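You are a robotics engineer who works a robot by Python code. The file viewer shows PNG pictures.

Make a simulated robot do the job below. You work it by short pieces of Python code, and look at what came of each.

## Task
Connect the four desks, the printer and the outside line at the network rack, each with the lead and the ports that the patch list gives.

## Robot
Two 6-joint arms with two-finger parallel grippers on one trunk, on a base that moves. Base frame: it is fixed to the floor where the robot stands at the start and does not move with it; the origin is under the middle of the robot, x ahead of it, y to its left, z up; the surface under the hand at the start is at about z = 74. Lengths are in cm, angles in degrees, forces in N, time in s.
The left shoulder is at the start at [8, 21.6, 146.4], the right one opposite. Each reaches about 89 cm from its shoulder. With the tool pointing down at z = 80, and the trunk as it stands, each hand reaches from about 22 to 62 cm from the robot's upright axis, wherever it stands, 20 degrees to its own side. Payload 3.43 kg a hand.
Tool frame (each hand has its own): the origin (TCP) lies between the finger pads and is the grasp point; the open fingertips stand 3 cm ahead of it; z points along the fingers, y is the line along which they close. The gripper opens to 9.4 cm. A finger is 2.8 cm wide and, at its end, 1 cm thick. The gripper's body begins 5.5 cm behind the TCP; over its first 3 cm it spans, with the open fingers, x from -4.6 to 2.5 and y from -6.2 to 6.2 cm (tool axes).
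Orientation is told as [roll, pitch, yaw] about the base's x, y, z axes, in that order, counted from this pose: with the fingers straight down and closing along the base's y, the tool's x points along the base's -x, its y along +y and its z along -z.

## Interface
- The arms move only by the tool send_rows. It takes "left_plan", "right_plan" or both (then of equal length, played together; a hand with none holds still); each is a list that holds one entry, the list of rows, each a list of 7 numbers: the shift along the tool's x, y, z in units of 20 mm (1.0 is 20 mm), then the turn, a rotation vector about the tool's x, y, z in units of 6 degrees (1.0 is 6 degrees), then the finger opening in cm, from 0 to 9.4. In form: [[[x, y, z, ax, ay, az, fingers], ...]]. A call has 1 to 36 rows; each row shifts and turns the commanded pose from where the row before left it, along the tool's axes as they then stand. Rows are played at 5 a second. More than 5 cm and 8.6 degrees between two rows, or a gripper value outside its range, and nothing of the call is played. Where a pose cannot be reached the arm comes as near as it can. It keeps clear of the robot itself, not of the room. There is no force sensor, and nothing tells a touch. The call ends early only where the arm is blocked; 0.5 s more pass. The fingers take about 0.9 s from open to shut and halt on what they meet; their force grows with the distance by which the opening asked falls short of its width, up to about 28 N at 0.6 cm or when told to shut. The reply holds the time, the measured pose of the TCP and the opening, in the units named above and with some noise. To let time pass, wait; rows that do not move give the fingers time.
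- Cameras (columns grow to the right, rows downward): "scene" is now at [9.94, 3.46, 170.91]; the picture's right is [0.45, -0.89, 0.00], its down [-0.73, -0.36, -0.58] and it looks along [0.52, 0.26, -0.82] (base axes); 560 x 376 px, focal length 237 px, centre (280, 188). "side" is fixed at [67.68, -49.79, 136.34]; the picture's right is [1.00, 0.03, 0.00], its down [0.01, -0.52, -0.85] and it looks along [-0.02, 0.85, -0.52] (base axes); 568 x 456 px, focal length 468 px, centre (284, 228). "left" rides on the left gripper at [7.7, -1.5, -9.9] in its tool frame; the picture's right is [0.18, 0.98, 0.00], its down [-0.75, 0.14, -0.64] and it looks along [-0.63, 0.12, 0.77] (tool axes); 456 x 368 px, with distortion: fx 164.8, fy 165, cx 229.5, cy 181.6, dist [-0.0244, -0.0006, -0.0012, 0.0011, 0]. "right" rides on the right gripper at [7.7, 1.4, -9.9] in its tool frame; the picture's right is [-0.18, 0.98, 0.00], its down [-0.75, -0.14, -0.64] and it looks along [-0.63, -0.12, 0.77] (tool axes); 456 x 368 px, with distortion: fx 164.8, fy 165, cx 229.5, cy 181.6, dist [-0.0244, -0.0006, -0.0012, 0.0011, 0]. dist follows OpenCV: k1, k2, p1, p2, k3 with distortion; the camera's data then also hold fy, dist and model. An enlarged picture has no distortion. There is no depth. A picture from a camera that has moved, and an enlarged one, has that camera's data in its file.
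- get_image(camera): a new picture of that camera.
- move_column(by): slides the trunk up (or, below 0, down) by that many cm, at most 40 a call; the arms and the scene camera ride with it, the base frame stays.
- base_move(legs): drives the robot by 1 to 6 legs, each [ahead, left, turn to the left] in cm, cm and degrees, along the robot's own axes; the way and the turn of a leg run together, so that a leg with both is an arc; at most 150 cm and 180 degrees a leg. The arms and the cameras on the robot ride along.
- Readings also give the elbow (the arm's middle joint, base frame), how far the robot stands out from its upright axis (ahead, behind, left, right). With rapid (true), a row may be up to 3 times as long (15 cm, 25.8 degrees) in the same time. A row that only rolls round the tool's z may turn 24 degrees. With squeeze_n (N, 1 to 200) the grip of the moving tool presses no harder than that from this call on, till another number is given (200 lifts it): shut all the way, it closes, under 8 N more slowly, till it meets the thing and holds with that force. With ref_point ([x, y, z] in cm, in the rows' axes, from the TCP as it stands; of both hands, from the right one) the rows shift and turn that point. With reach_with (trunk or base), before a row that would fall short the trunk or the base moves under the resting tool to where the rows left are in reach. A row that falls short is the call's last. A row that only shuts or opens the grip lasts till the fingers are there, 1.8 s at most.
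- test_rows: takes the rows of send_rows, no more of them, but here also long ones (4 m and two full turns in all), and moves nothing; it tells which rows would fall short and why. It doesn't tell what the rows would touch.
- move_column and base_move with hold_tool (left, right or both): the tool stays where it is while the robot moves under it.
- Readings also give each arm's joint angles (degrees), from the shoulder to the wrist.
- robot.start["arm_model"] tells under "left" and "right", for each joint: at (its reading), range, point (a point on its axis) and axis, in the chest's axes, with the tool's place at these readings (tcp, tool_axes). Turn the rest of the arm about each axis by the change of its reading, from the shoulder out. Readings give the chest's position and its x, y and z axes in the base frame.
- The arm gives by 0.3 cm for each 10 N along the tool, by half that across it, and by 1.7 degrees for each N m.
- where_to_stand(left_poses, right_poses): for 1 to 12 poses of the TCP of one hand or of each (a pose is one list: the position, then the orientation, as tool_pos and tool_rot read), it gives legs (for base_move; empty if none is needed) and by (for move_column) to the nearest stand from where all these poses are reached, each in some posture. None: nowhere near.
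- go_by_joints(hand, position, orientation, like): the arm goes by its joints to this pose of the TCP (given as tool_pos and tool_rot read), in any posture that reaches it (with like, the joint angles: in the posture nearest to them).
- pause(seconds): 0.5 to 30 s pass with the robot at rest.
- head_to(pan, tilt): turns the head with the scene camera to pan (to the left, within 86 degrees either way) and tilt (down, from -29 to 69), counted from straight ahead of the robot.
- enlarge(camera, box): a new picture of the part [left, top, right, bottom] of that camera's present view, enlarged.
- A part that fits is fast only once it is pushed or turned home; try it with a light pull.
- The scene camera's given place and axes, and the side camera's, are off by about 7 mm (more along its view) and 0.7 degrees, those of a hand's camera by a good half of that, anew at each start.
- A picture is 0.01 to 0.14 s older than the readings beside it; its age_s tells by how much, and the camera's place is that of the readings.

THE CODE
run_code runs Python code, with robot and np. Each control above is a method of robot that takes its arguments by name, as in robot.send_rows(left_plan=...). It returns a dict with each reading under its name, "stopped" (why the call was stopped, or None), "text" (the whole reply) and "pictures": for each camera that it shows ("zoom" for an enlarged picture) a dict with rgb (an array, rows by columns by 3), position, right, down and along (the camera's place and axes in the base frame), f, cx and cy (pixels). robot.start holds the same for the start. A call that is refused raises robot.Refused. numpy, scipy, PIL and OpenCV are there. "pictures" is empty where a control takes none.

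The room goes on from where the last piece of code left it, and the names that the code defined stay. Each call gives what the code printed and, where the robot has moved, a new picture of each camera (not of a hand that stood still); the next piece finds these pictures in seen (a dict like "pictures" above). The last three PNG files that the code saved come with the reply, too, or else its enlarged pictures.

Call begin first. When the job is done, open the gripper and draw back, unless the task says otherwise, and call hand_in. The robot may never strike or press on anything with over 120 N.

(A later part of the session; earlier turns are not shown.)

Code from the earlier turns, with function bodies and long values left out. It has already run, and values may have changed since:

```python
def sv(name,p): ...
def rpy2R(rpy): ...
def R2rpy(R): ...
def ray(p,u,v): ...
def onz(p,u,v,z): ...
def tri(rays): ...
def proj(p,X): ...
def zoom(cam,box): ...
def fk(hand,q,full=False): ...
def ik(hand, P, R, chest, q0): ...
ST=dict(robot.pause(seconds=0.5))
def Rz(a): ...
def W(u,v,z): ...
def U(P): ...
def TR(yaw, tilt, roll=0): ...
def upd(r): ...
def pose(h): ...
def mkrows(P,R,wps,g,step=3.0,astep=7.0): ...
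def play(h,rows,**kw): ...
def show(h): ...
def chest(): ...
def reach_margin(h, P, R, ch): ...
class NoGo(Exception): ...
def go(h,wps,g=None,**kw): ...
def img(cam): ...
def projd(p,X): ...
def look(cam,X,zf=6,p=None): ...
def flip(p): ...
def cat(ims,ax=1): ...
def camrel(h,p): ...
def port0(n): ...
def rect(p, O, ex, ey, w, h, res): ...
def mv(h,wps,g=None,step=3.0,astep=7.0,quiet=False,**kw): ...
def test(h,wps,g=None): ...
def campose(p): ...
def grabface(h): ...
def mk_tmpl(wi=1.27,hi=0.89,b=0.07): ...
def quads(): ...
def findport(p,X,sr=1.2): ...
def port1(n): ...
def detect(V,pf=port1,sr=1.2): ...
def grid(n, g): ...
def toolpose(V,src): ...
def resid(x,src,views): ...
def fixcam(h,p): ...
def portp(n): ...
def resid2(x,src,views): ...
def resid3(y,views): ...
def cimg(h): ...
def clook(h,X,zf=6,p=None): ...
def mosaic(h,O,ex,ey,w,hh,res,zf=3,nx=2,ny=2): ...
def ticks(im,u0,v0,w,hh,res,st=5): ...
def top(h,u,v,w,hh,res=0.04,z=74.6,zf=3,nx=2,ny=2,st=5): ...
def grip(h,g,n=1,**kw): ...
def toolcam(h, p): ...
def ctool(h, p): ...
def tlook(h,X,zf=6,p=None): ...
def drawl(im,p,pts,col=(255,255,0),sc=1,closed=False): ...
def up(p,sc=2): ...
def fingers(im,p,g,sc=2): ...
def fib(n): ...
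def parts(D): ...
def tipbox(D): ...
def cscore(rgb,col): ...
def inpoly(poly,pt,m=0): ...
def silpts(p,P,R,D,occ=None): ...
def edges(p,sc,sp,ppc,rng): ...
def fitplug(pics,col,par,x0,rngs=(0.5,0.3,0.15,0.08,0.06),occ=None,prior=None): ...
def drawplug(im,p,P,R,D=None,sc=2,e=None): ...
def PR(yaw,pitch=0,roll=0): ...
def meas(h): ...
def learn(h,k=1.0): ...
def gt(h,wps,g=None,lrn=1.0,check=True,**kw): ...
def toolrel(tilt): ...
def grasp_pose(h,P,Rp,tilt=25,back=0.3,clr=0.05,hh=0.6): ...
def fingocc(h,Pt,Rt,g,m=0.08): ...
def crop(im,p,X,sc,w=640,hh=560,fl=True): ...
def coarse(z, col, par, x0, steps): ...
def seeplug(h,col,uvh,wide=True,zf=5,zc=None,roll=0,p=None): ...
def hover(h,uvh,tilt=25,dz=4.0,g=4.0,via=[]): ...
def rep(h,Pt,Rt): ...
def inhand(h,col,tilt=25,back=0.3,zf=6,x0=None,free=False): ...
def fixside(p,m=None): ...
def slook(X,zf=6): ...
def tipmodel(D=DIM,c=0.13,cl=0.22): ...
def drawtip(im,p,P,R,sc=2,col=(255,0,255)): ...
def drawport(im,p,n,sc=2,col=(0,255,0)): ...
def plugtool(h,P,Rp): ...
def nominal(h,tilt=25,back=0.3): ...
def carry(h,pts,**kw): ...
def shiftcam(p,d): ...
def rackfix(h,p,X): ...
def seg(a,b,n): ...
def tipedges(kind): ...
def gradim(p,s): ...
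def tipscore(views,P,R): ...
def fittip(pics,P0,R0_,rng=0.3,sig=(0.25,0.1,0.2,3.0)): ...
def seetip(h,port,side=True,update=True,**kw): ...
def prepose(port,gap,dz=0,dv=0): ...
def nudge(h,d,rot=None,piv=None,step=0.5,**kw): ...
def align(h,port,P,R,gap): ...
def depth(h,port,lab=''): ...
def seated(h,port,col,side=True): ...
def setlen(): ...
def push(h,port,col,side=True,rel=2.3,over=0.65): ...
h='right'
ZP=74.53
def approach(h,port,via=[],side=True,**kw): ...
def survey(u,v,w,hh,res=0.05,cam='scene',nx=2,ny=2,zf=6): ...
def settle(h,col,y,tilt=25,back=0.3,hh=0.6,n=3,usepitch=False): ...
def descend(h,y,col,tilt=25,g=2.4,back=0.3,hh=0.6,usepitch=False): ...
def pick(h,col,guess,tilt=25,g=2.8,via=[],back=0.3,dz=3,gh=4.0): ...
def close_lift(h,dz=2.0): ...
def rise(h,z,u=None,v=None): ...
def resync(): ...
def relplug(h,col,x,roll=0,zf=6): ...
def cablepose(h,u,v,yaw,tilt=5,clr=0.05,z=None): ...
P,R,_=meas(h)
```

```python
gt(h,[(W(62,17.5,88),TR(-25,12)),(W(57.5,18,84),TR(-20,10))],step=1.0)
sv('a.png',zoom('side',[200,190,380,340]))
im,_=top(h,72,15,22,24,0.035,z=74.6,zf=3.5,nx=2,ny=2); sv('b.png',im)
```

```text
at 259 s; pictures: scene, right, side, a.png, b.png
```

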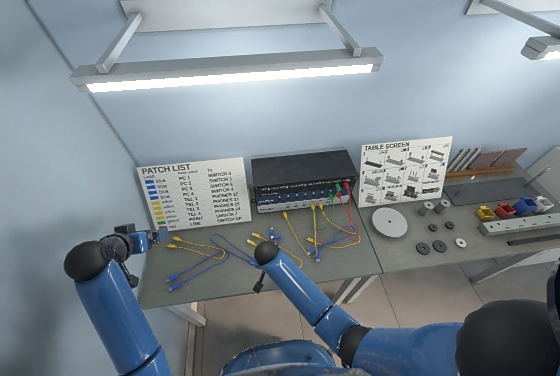

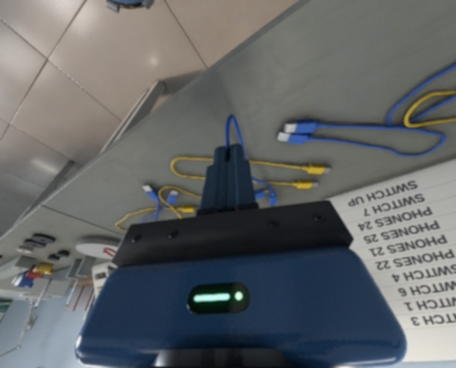

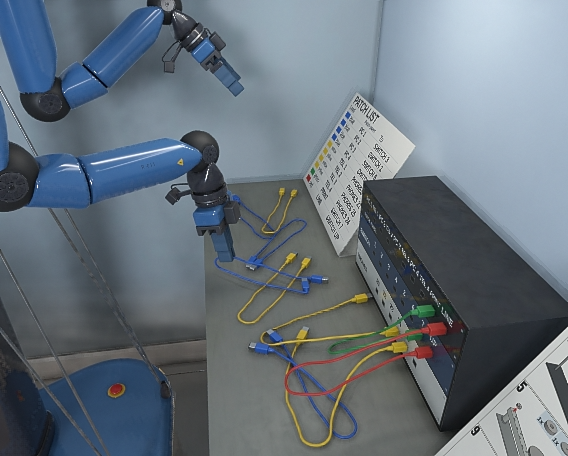

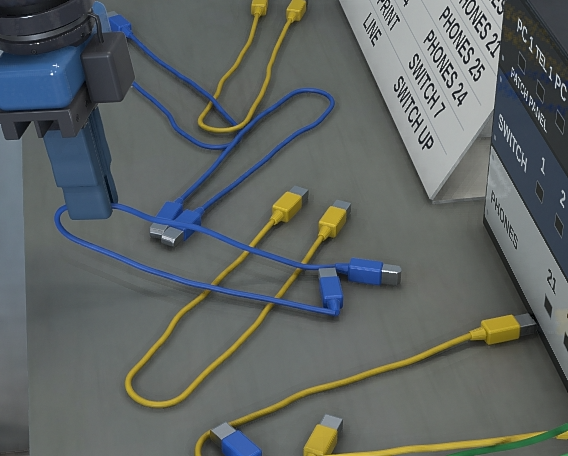

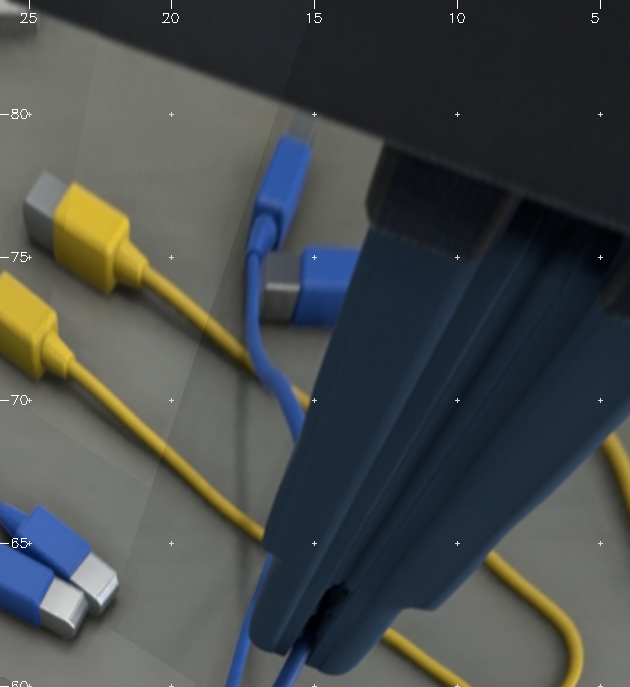

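```python
gt(h,[(W(59.5,17,79.5),TR(-10,8))],step=1.0)
grip(h,2.5); upd(robot.pause(seconds=1))
gt(h,[(W(59.5,17,86),TR(-10,10))])
gt(h,[(W(64,10,104),TR(0,22))],g=9.0)
r=upd(robot.move_column(by=-15)); resync()
im,_=top(h,69,4,50,32,0.045,z=74.6,zf=2.6,nx=3,ny=2); sv('b.png',im)
sv('a.png',zoom('side',[200,240,400,456]))
```

```text
at 268 s; pictures: scene, right, left, side, b.png, a.png
```

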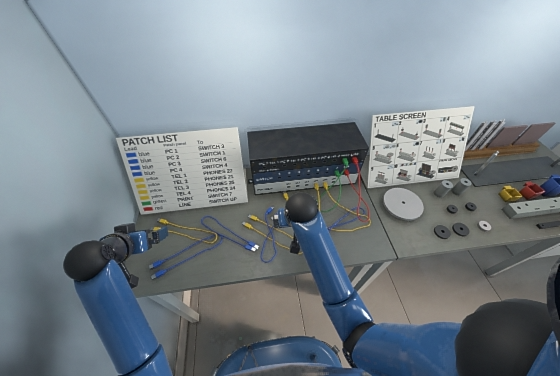

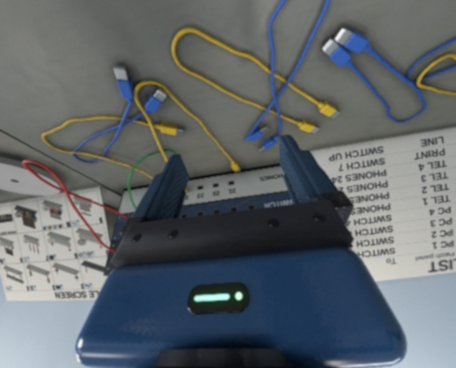

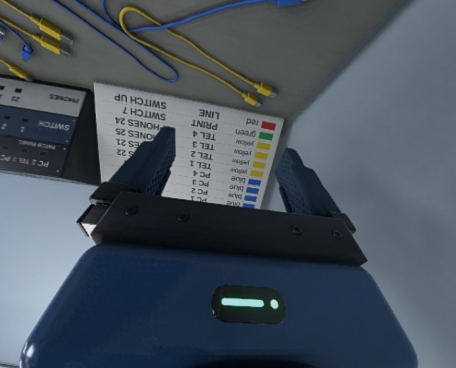

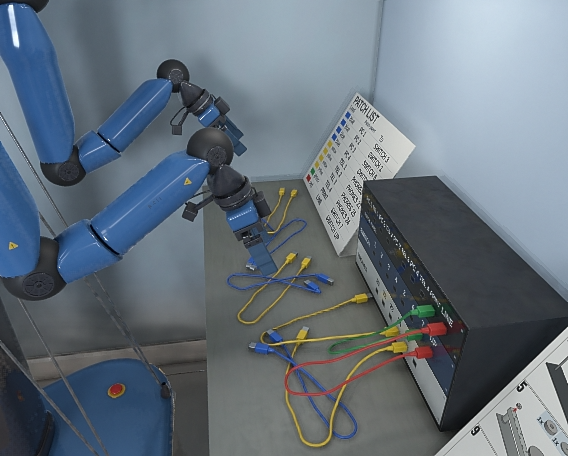

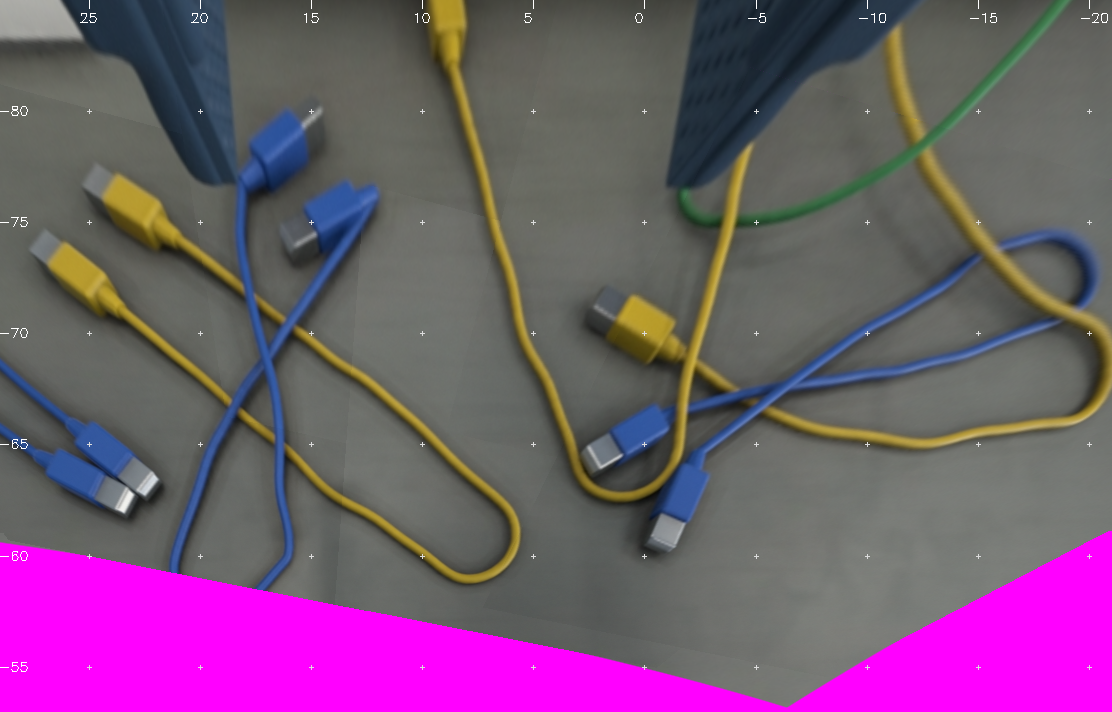

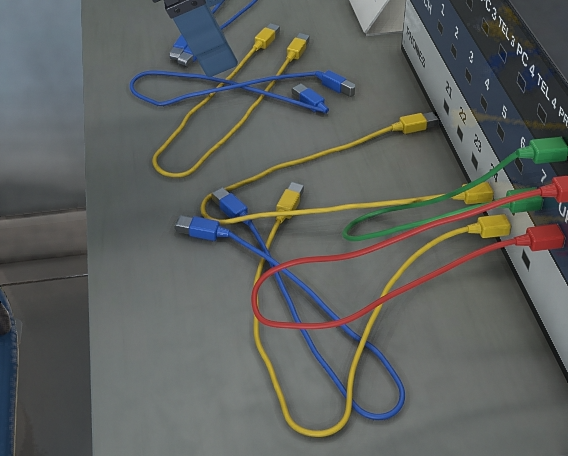

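```python
ims=[slook(W(63,0,74.6)),slook(W(77,14,74.6))]
p=cimg(h); ims2=[flip(clook(h,W(*q,74.6),6,p)) for q in [(62.5,-1.5),(70,0.5),(76,14.5)]]
sv('a.png',cat([up(i,2)[150:750,200:1000] for i in ims])); sv('b.png',cat(ims2))
```

```text
at 268 s; pictures: a.png, b.png
```

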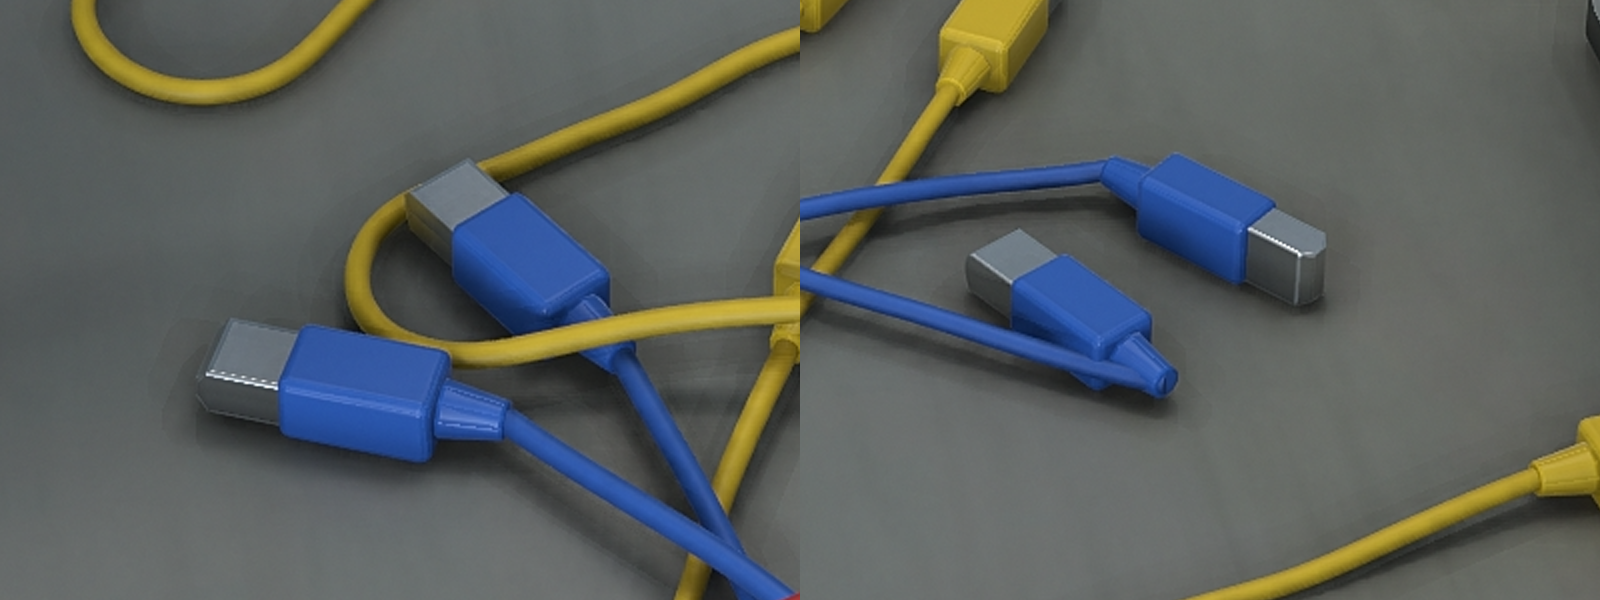

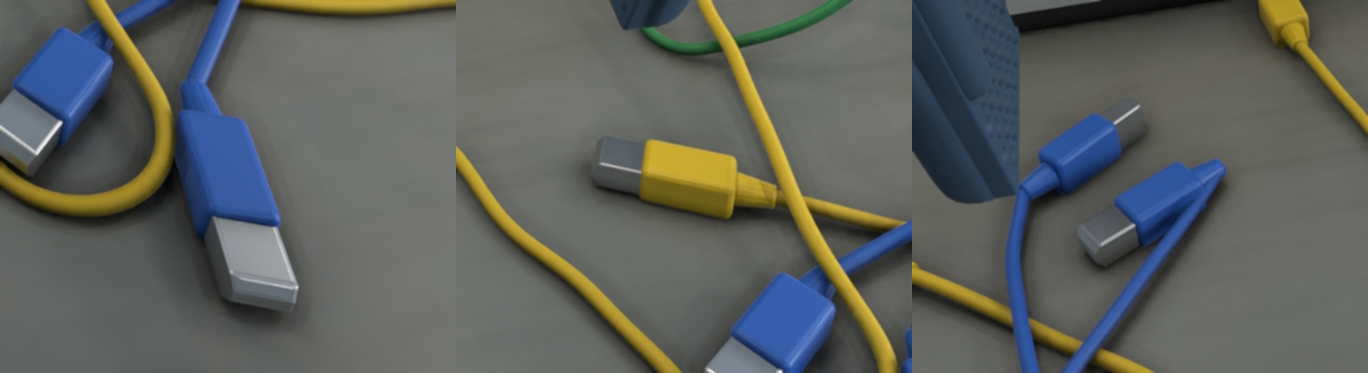

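```python
def cablemove(h,u,v,yaw,path,g=2.0,z=None,tilt=5,via=[]):
    Pg,Rg=cablepose(h,u,v,yaw,tilt,z=z)
    gt(h,via+[(Pg+[0,0,3.5],Rg)],g=g); grip(h,g)
    gt(h,[(Pg,Rg)],step=1.0,lrn=0)
    im=flip(clook(h,W(u,v,74.3),4))
    w=grip(h,0.0); print(' pinch',w)
    if 0.2<w<0.45:
        gt(h,[(Pg+W(*q[:3]),Rz(q[3] if len(q)>3 else 0)@Rg) for q in path],step=1.0,lrn=0)
    grip(h,g); nudge(h,np.array([0,0,4.0]),step=1.5)
    return im
im=cablemove(h,67.2,4.15,22,[(0,0,3),(1.5,5.0,3),(1.5,5.0,0.5)])
gt(h,[(W(60,2,87),TR(0,16))],g=9.0)
im2,_=top(h,66,0,26,20,0.03,z=74.6,zf=2.6,nx=2,ny=2); sv('a.png',im); sv('b.png',im2)
for dzc in (0,8,14):
    ch=(chest()[0]+[0,0,dzc],chest()[1]); P,R=grasp_pose(h,W(61.5,-1.2,ZP),PR(160),25)
    print(dzc,ik(h,P+[0,0,3],R,ch,[0,10,0,90,0,-100,-150]),reach_margin(h,*plugtool(h,*prepose('S6',-1)),ch))
```

```text
pinch 0.35
0 (array([   4.86,   20.35,    0.  ,   75.78,    7.99, -115.  , -161.75]), np.float64(3.0506383932619796)) 72.94631528287817
8 (array([   4.82,   22.98,    0.  ,   60.14,    6.88, -107.16, -163.67]), np.float64(1.0041160630988866e-12)) 59.01339127504272
14 (array([   4.82,   28.6 ,    0.  ,   39.35,    6.58,  -92.09, -165.47]), np.float64(2.922311034309119e-13)) 46.625639052946624
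at 278 s; pictures: scene, right, side, a.png, b.png
```

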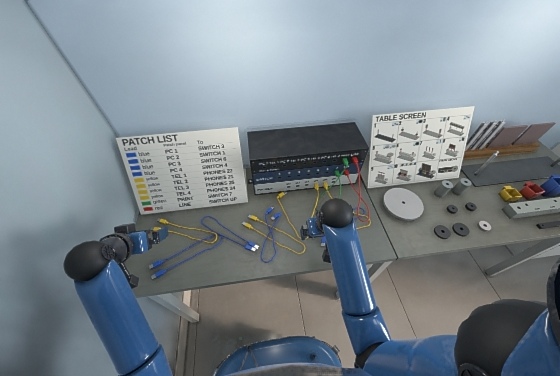

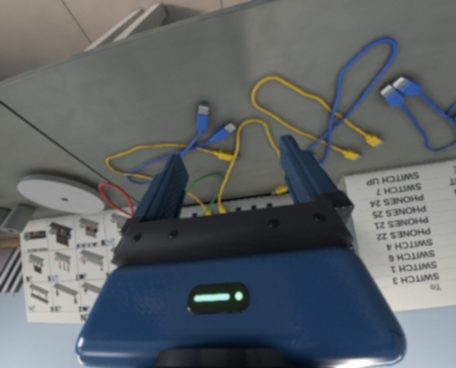

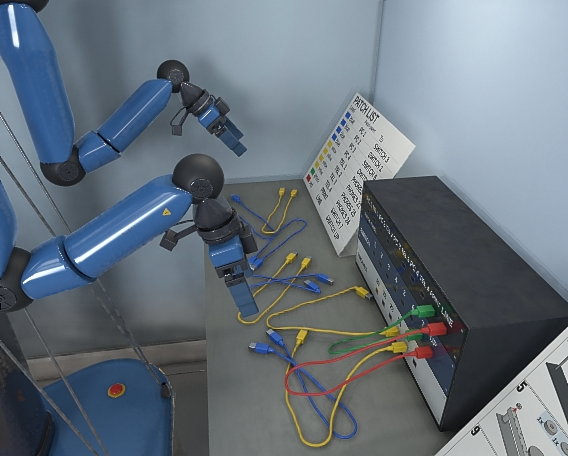

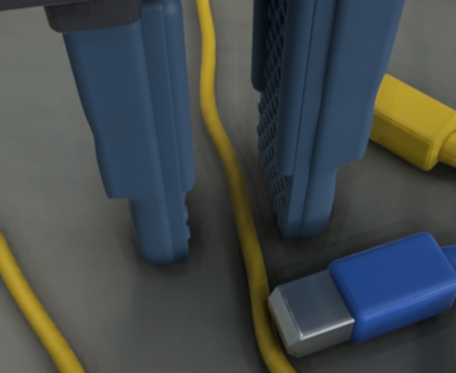

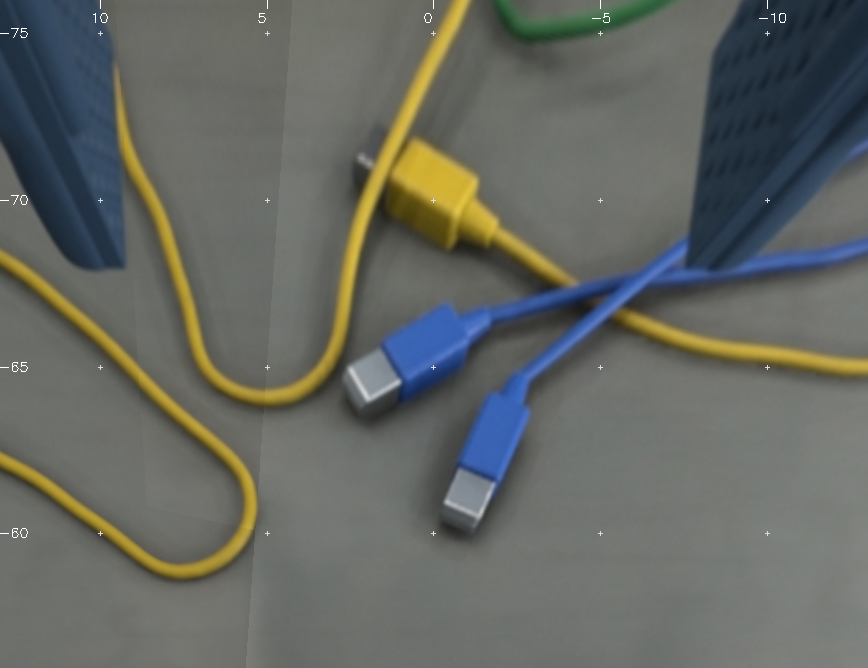

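```python
r=upd(robot.move_column(by=9)); resync()
P,R=grasp_pose(h,W(61.8,-1.35,ZP),PR(160),25)
gt(h,[(W(62,0,90),TR(50,10)),(W(62,-1,86),TR(110,10)),(P+[0,0,3.5],R)],g=4.0); show(h)
x,im1,y=seeplug(h,'b',[61.8,-1.35,160]); sv('a.png',im1)
```

```text
right uvz [64.37 -2.49 80.77] rpy [  0.1 -24.7 160.2] g 4.0 q [5.0, 23.6, 0.0, 58.7, 6.5, -106.2, -164.4]
 plug [ 61.68  -1.4  156.47] 0.004 [(90, 90)] | free [ 61.66  -1.38 156.53  74.5   -0.84   0.24] 0.004
at 285 s; pictures: scene, right, left, side, a.png
```

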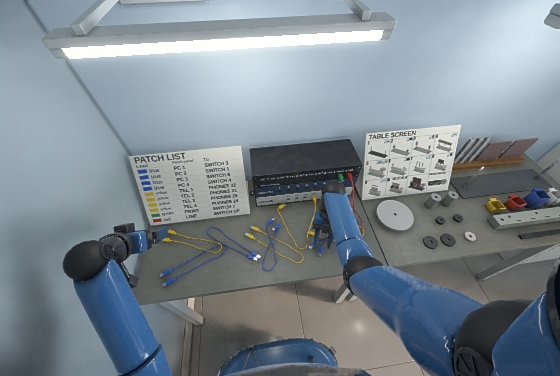

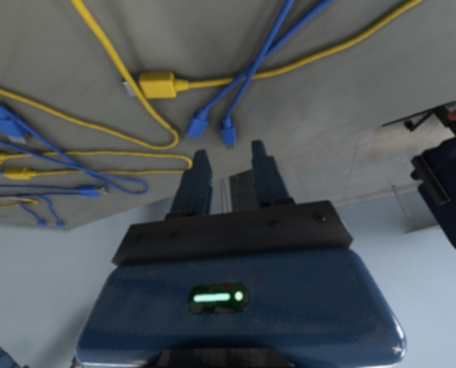

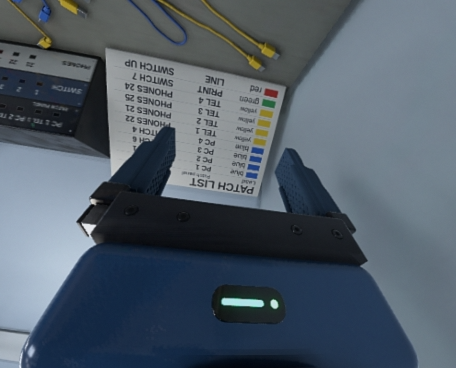

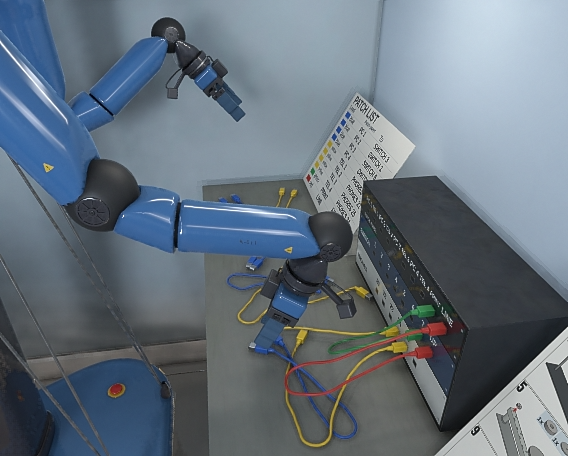

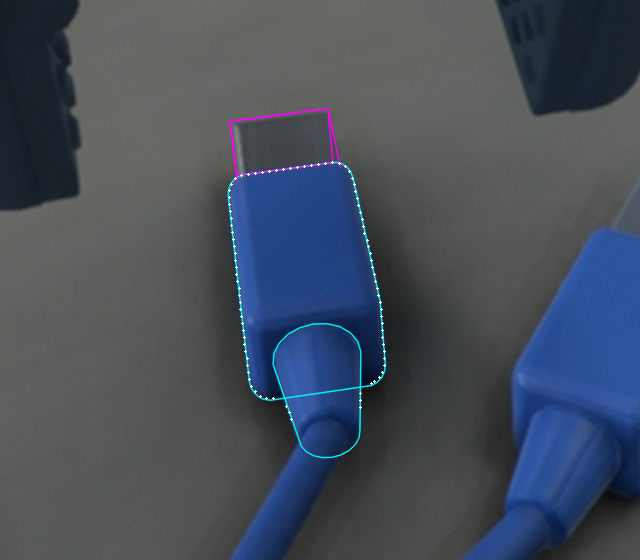

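```python
def descend(h,y,col,tilt=25,g=2.4,back=0.3,hh=0.6,usepitch=False,slide=0,side=0):
    Pg,Rg=grasp_pose(h,W(y[0],y[1],y[3]),PR(y[2],y[4] if usepitch else 0),tilt,back,hh=hh)
    d=PR(y[2])@[slide,side,0]
    gt(h,[(Pg+d+[0,0,2.0],Rg)],g=g,lrn=0.6); grip(h,g)
    gt(h,[(Pg+d+[0,0,0.15],Rg),(Pg+[0,0,0.08],Rg)] if (slide or side) else [(Pg+[0,0,0.08],Rg)],step=0.7,lrn=0)
    return settle(h,col,y,tilt,back,hh,usepitch=usepitch)
y,im=descend(h,y,'b',g=2.1,back=0.35,slide=1.3); sv('a.png',im)
w=close_lift(h)
if 1.2<w<1.35:
    carry(h,[(63,-1,81,130),(66,0,85,80),(72,0,87,30),(78,-3,86,0)],step=1.5)
    sv('c.png',zoom('side',[220,250,480,456]))
```

```text
plug [ 61.66  -1.48 157.1   74.6    1.08   0.78] 0.002 [(73, 73)] err [ 0.01 -0.23 -0.06] yaw 0.8
  plug [ 61.8   -1.45 157.34  74.54   0.44   0.58] 0.001 [(67, 68)] err [ 0.01  0.03 -0.04] yaw 1.0
 grip 1.26
at 296 s; pictures: scene, right, side, a.png, c.png
```

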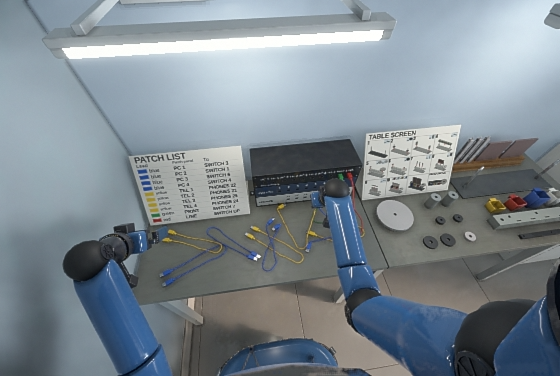

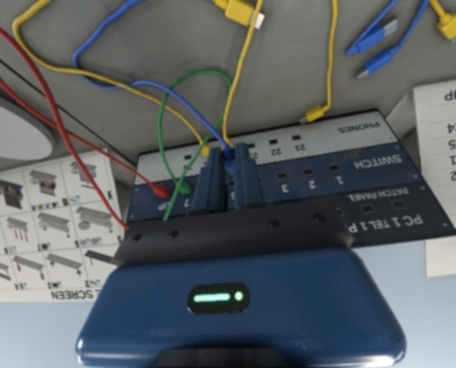

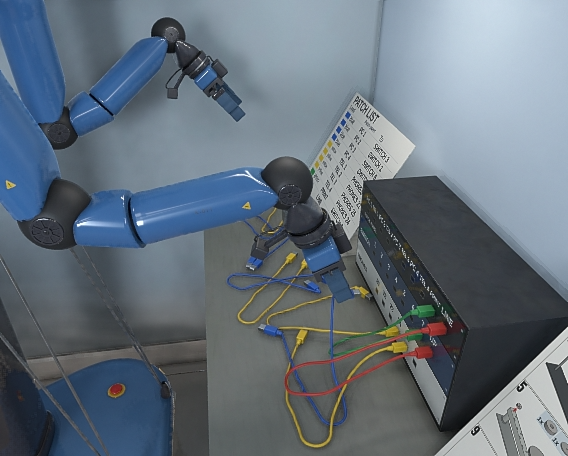

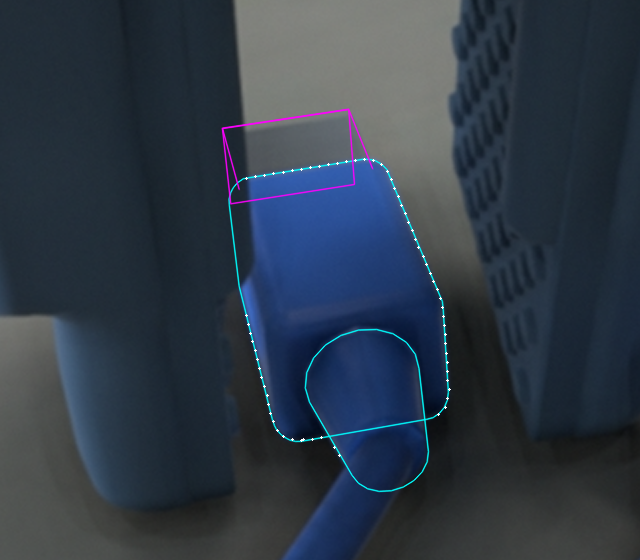

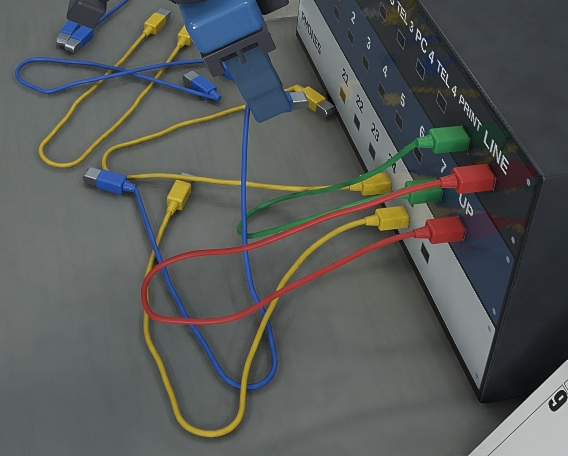

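```python
im2=approach(h,'S6',via=[(82.8,-3,84.2,0,0)]); sv('b.png',im2)
```

```text
ports 4 0.02 camfix [-0.    0.    0.01] | fit [ 0.05  0.01 -0.05  0.3 ] 41.9 | tip-port [-1.   -0.01 -0.01] yaw,pitch,roll [-0.25  0.49 -0.27]
 ports 4 0.14 camfix [ 0.08 -0.04 -0.02] | fit [ 0.04  0.01 -0.03 -0.11] 44.2 | tip-port [-0.58 -0.   -0.13] yaw,pitch,roll [ 0.2  -0.27  0.13]
 ports 4 0.03 camfix [0.09 0.1  0.07] | fit [ 0.06 -0.01 -0.05  0.18] 48.1 | tip-port [-0.31 -0.05  0.  ] yaw,pitch,roll [ 0.18 -0.08  0.3 ]
at 299 s; pictures: scene, right, side, b.png
```

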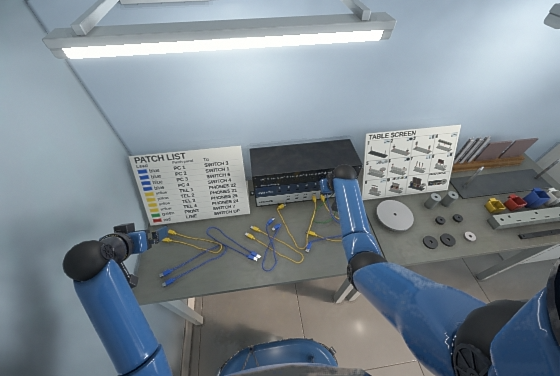

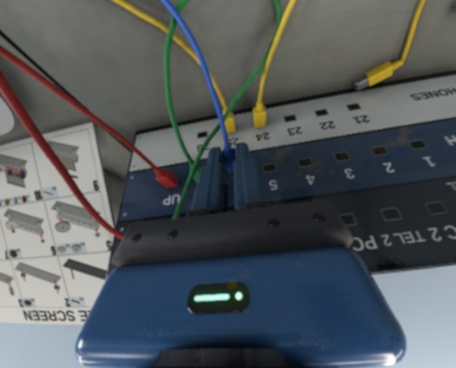

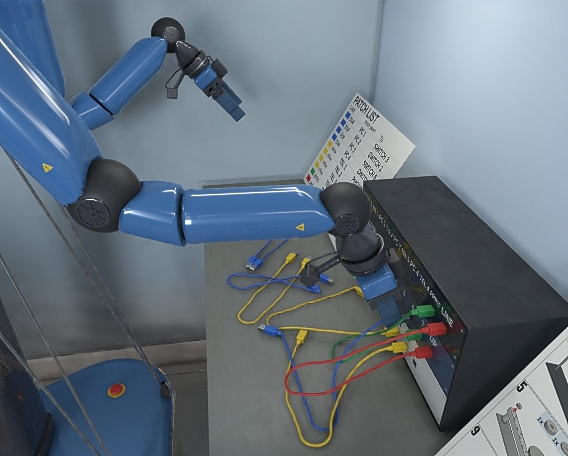

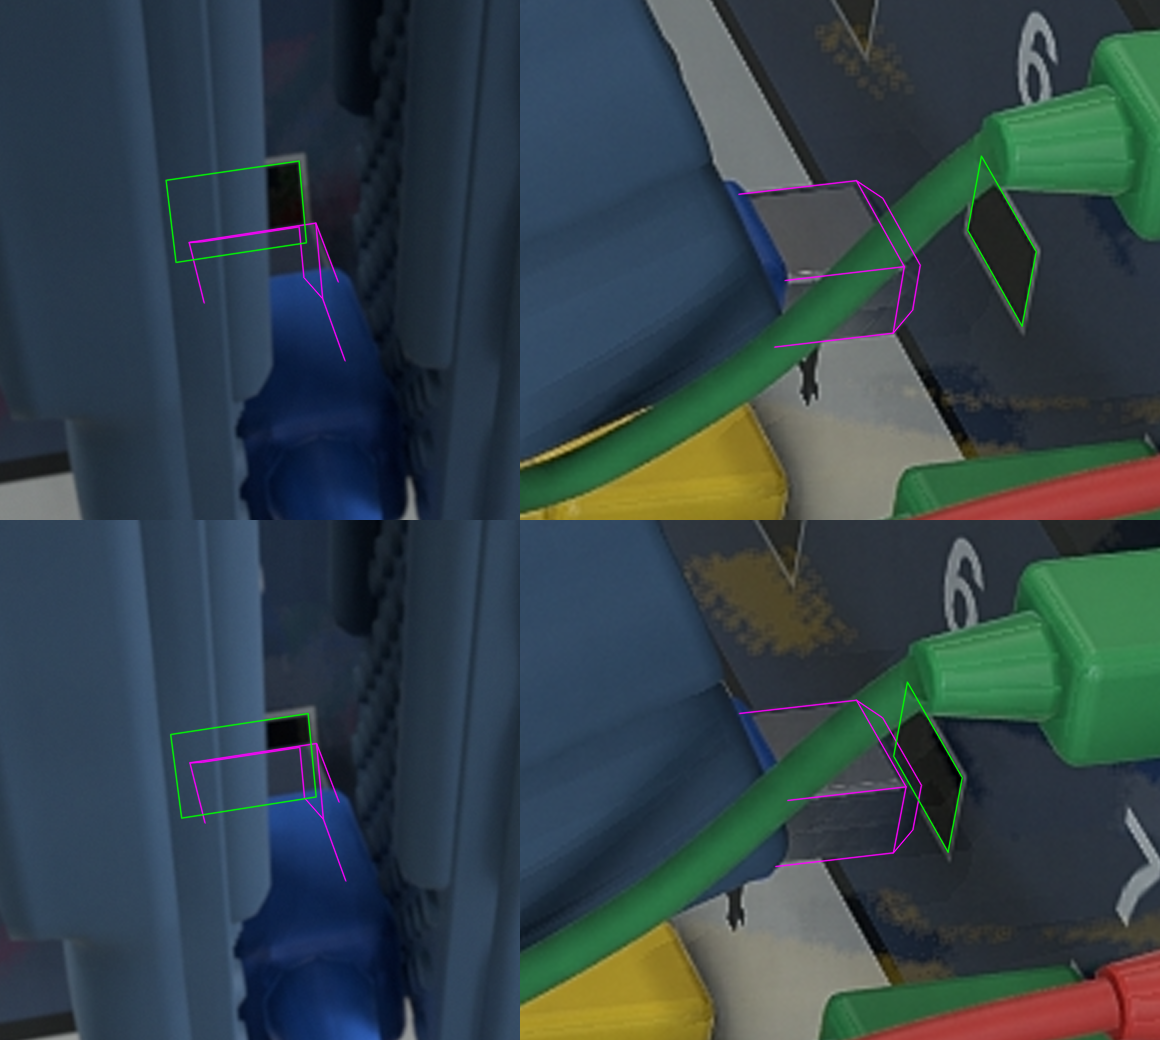

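```python
im=push(h,'S6','b',rel=2.1); sv('a.png',im)
gt(h,[rise(h,94,78,-3),(W(72,8,96),TR(-10,25))],g=9.0)
r=upd(robot.move_column(by=-9)); resync()
im,_=top(h,78,10,26,18,0.03,z=74.6,zf=3,nx=2,ny=2); sv('b.png',im)
```

```text
start shoulder-port [-1.66 -0.05  0.01] [ 0.18 -0.08  0.3 ] n 4 grip 1.26
  cmd -0.85 shoulder-port [-1.   -0.05  0.01] [ 0.24 -0.22  0.33] n 3 grip 1.26
  cmd 0.65 shoulder-port [-0.06 -0.06  0.04] [ 0.24 -0.84  0.42] n 2 grip 1.26
  pull -0.39 shoulder-port [-0.07 -0.07  0.05] [0.25 0.15 0.19] n 2 grip 1.26
 seated S6 [ 0.01 -0.02  0.02 -0.38] 0.005 [(84, 84), (89, 102)]
at 310 s; pictures: scene, right, left, side, a.png, b.png
```

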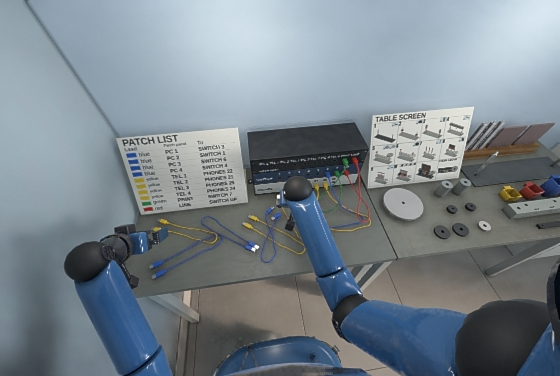

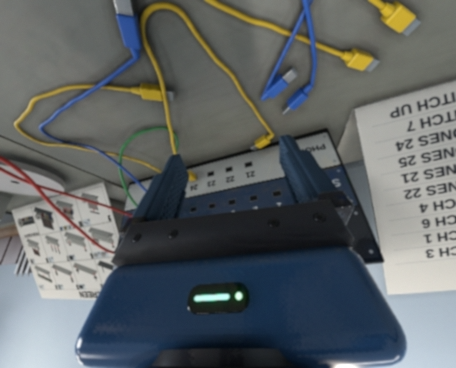

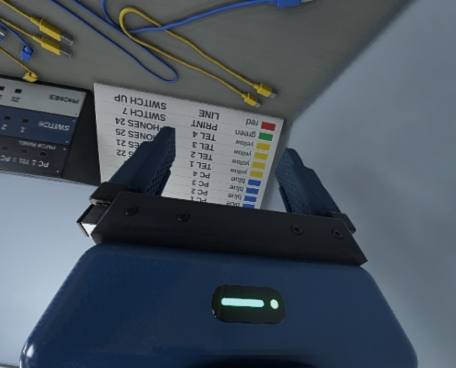

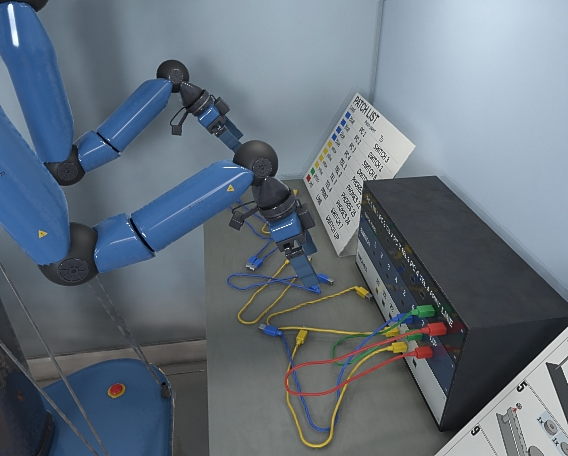

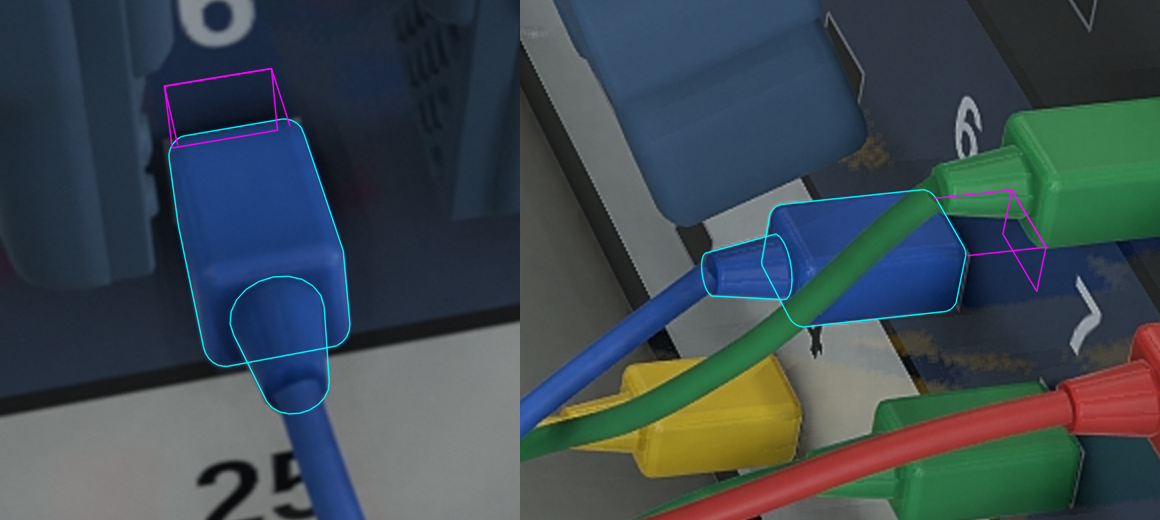

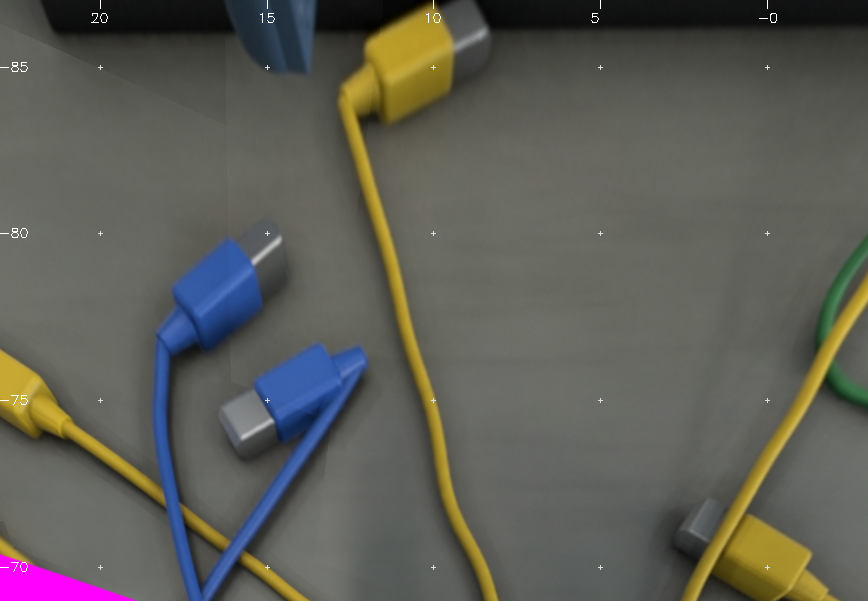

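```python
im=cablemove(h,79.3,11.1,14,[(0,0,0.3),(-6.5,-3.5,0.3),(-6.5,-3.5,0.05)],g=1.8,tilt=8)
gt(h,[(W(70,7,86),TR(0,22))],g=9.0)
im2,_=top(h,77,7,22,18,0.03,z=74.6,zf=3,nx=2,ny=2); sv('a.png',im); sv('b.png',im2)
```

```text
pinch 0.34
at 320 s; pictures: scene, right, side, a.png, b.png
```

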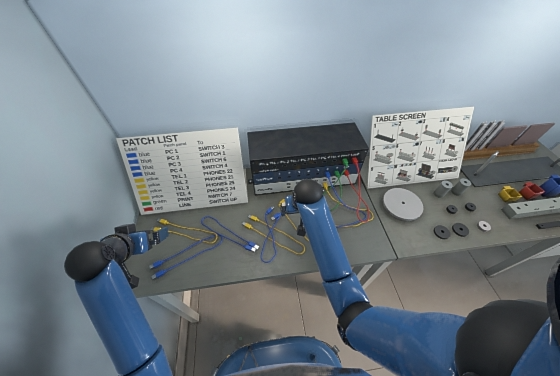

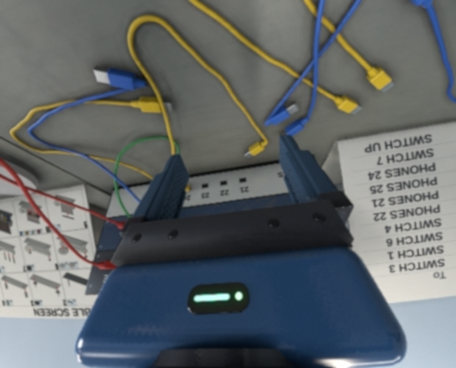

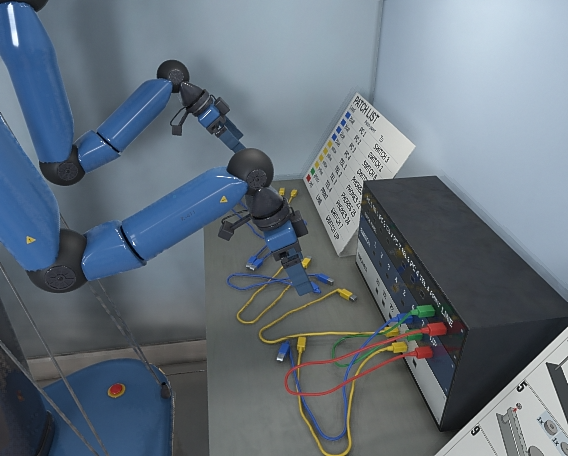

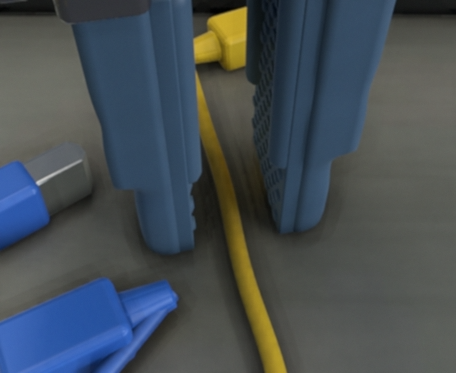

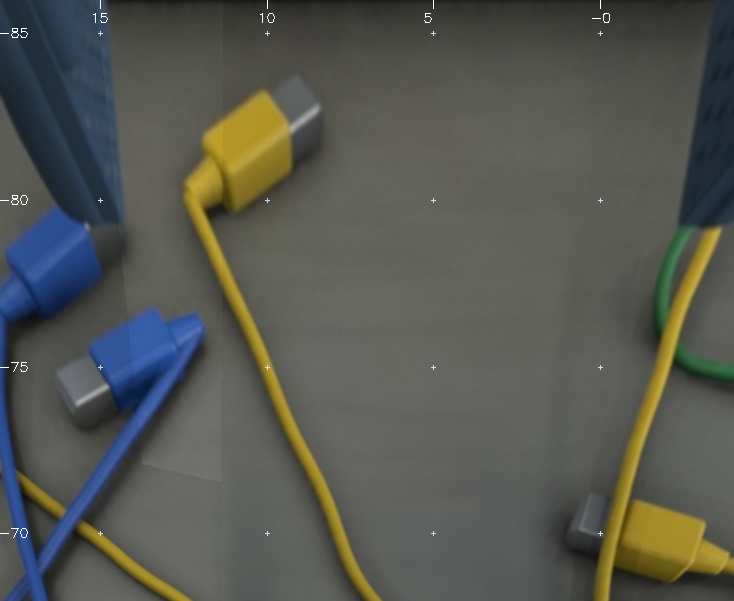

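```python
y,im,ok=pick(h,'y',[82.1,9.7,-52],g=2.4,back=0.35,gh=3.4); sv('a.png',im)
```

```text
plug [ 82.21   9.66 -53.33] 0.005 [(89, 89)] | free [ 82.21   9.66 -53.28  74.54   0.76   0.19] 0.004
  plug [ 82.2    9.71 -53.14  74.5    0.96   1.06] 0.005 [(82, 82)] err [-0.03  0.11 -0.12] yaw 0.4
  plug [ 82.34   9.72 -53.05  74.5    0.57   0.67] 0.001 [(80, 80)] err [-0.04  0.04  0.01] yaw 0.4
at 324 s; pictures: scene, right, side, a.png
```

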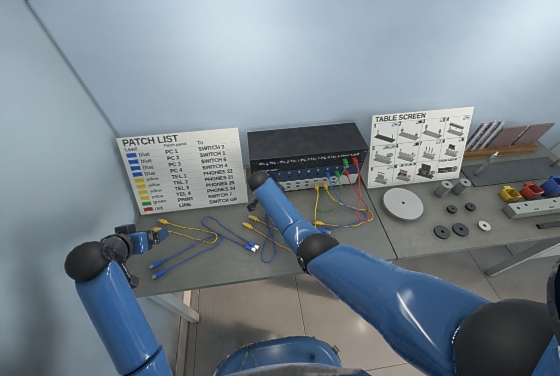

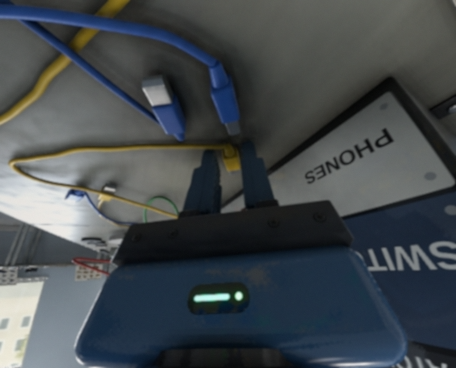

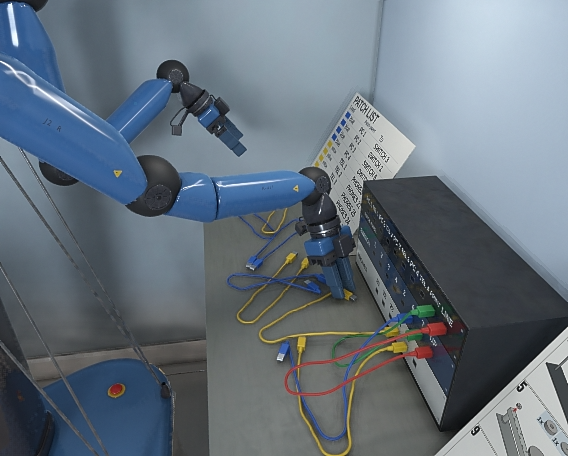

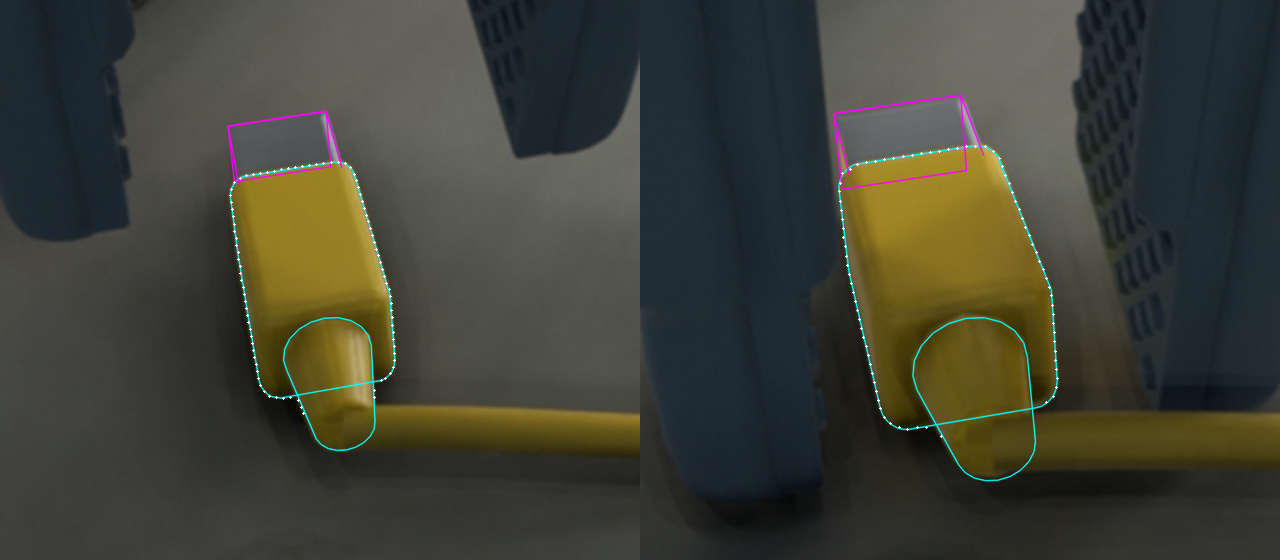

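```python
w=close_lift(h)
if 1.2<w<1.35:
    im2=approach(h,'TEL4',via=[(80,9,80,-35),(80,4,91,-5),(81.5,-7,91.5,0)]); sv('b.png',im2)
```

```text
grip 1.28
 ports 3 0.02 camfix [-0.   -0.05 -0.09] | fit [ 0.01  0.01  0.06 -0.24] 57.4 | tip-port [-0.64 -0.01 -0.02] yaw,pitch,roll [-0.24 -0.46  0.09]
 ports 3 0.05 camfix [ 0.06 -0.09 -0.05] | fit [ 0.09  0.01 -0.02 -0.14] 57.0 | tip-port [-0.52 -0.02 -0.05] yaw,pitch,roll [-0.22  0.19  0.07]
at 333 s; pictures: scene, right, side, b.png
```

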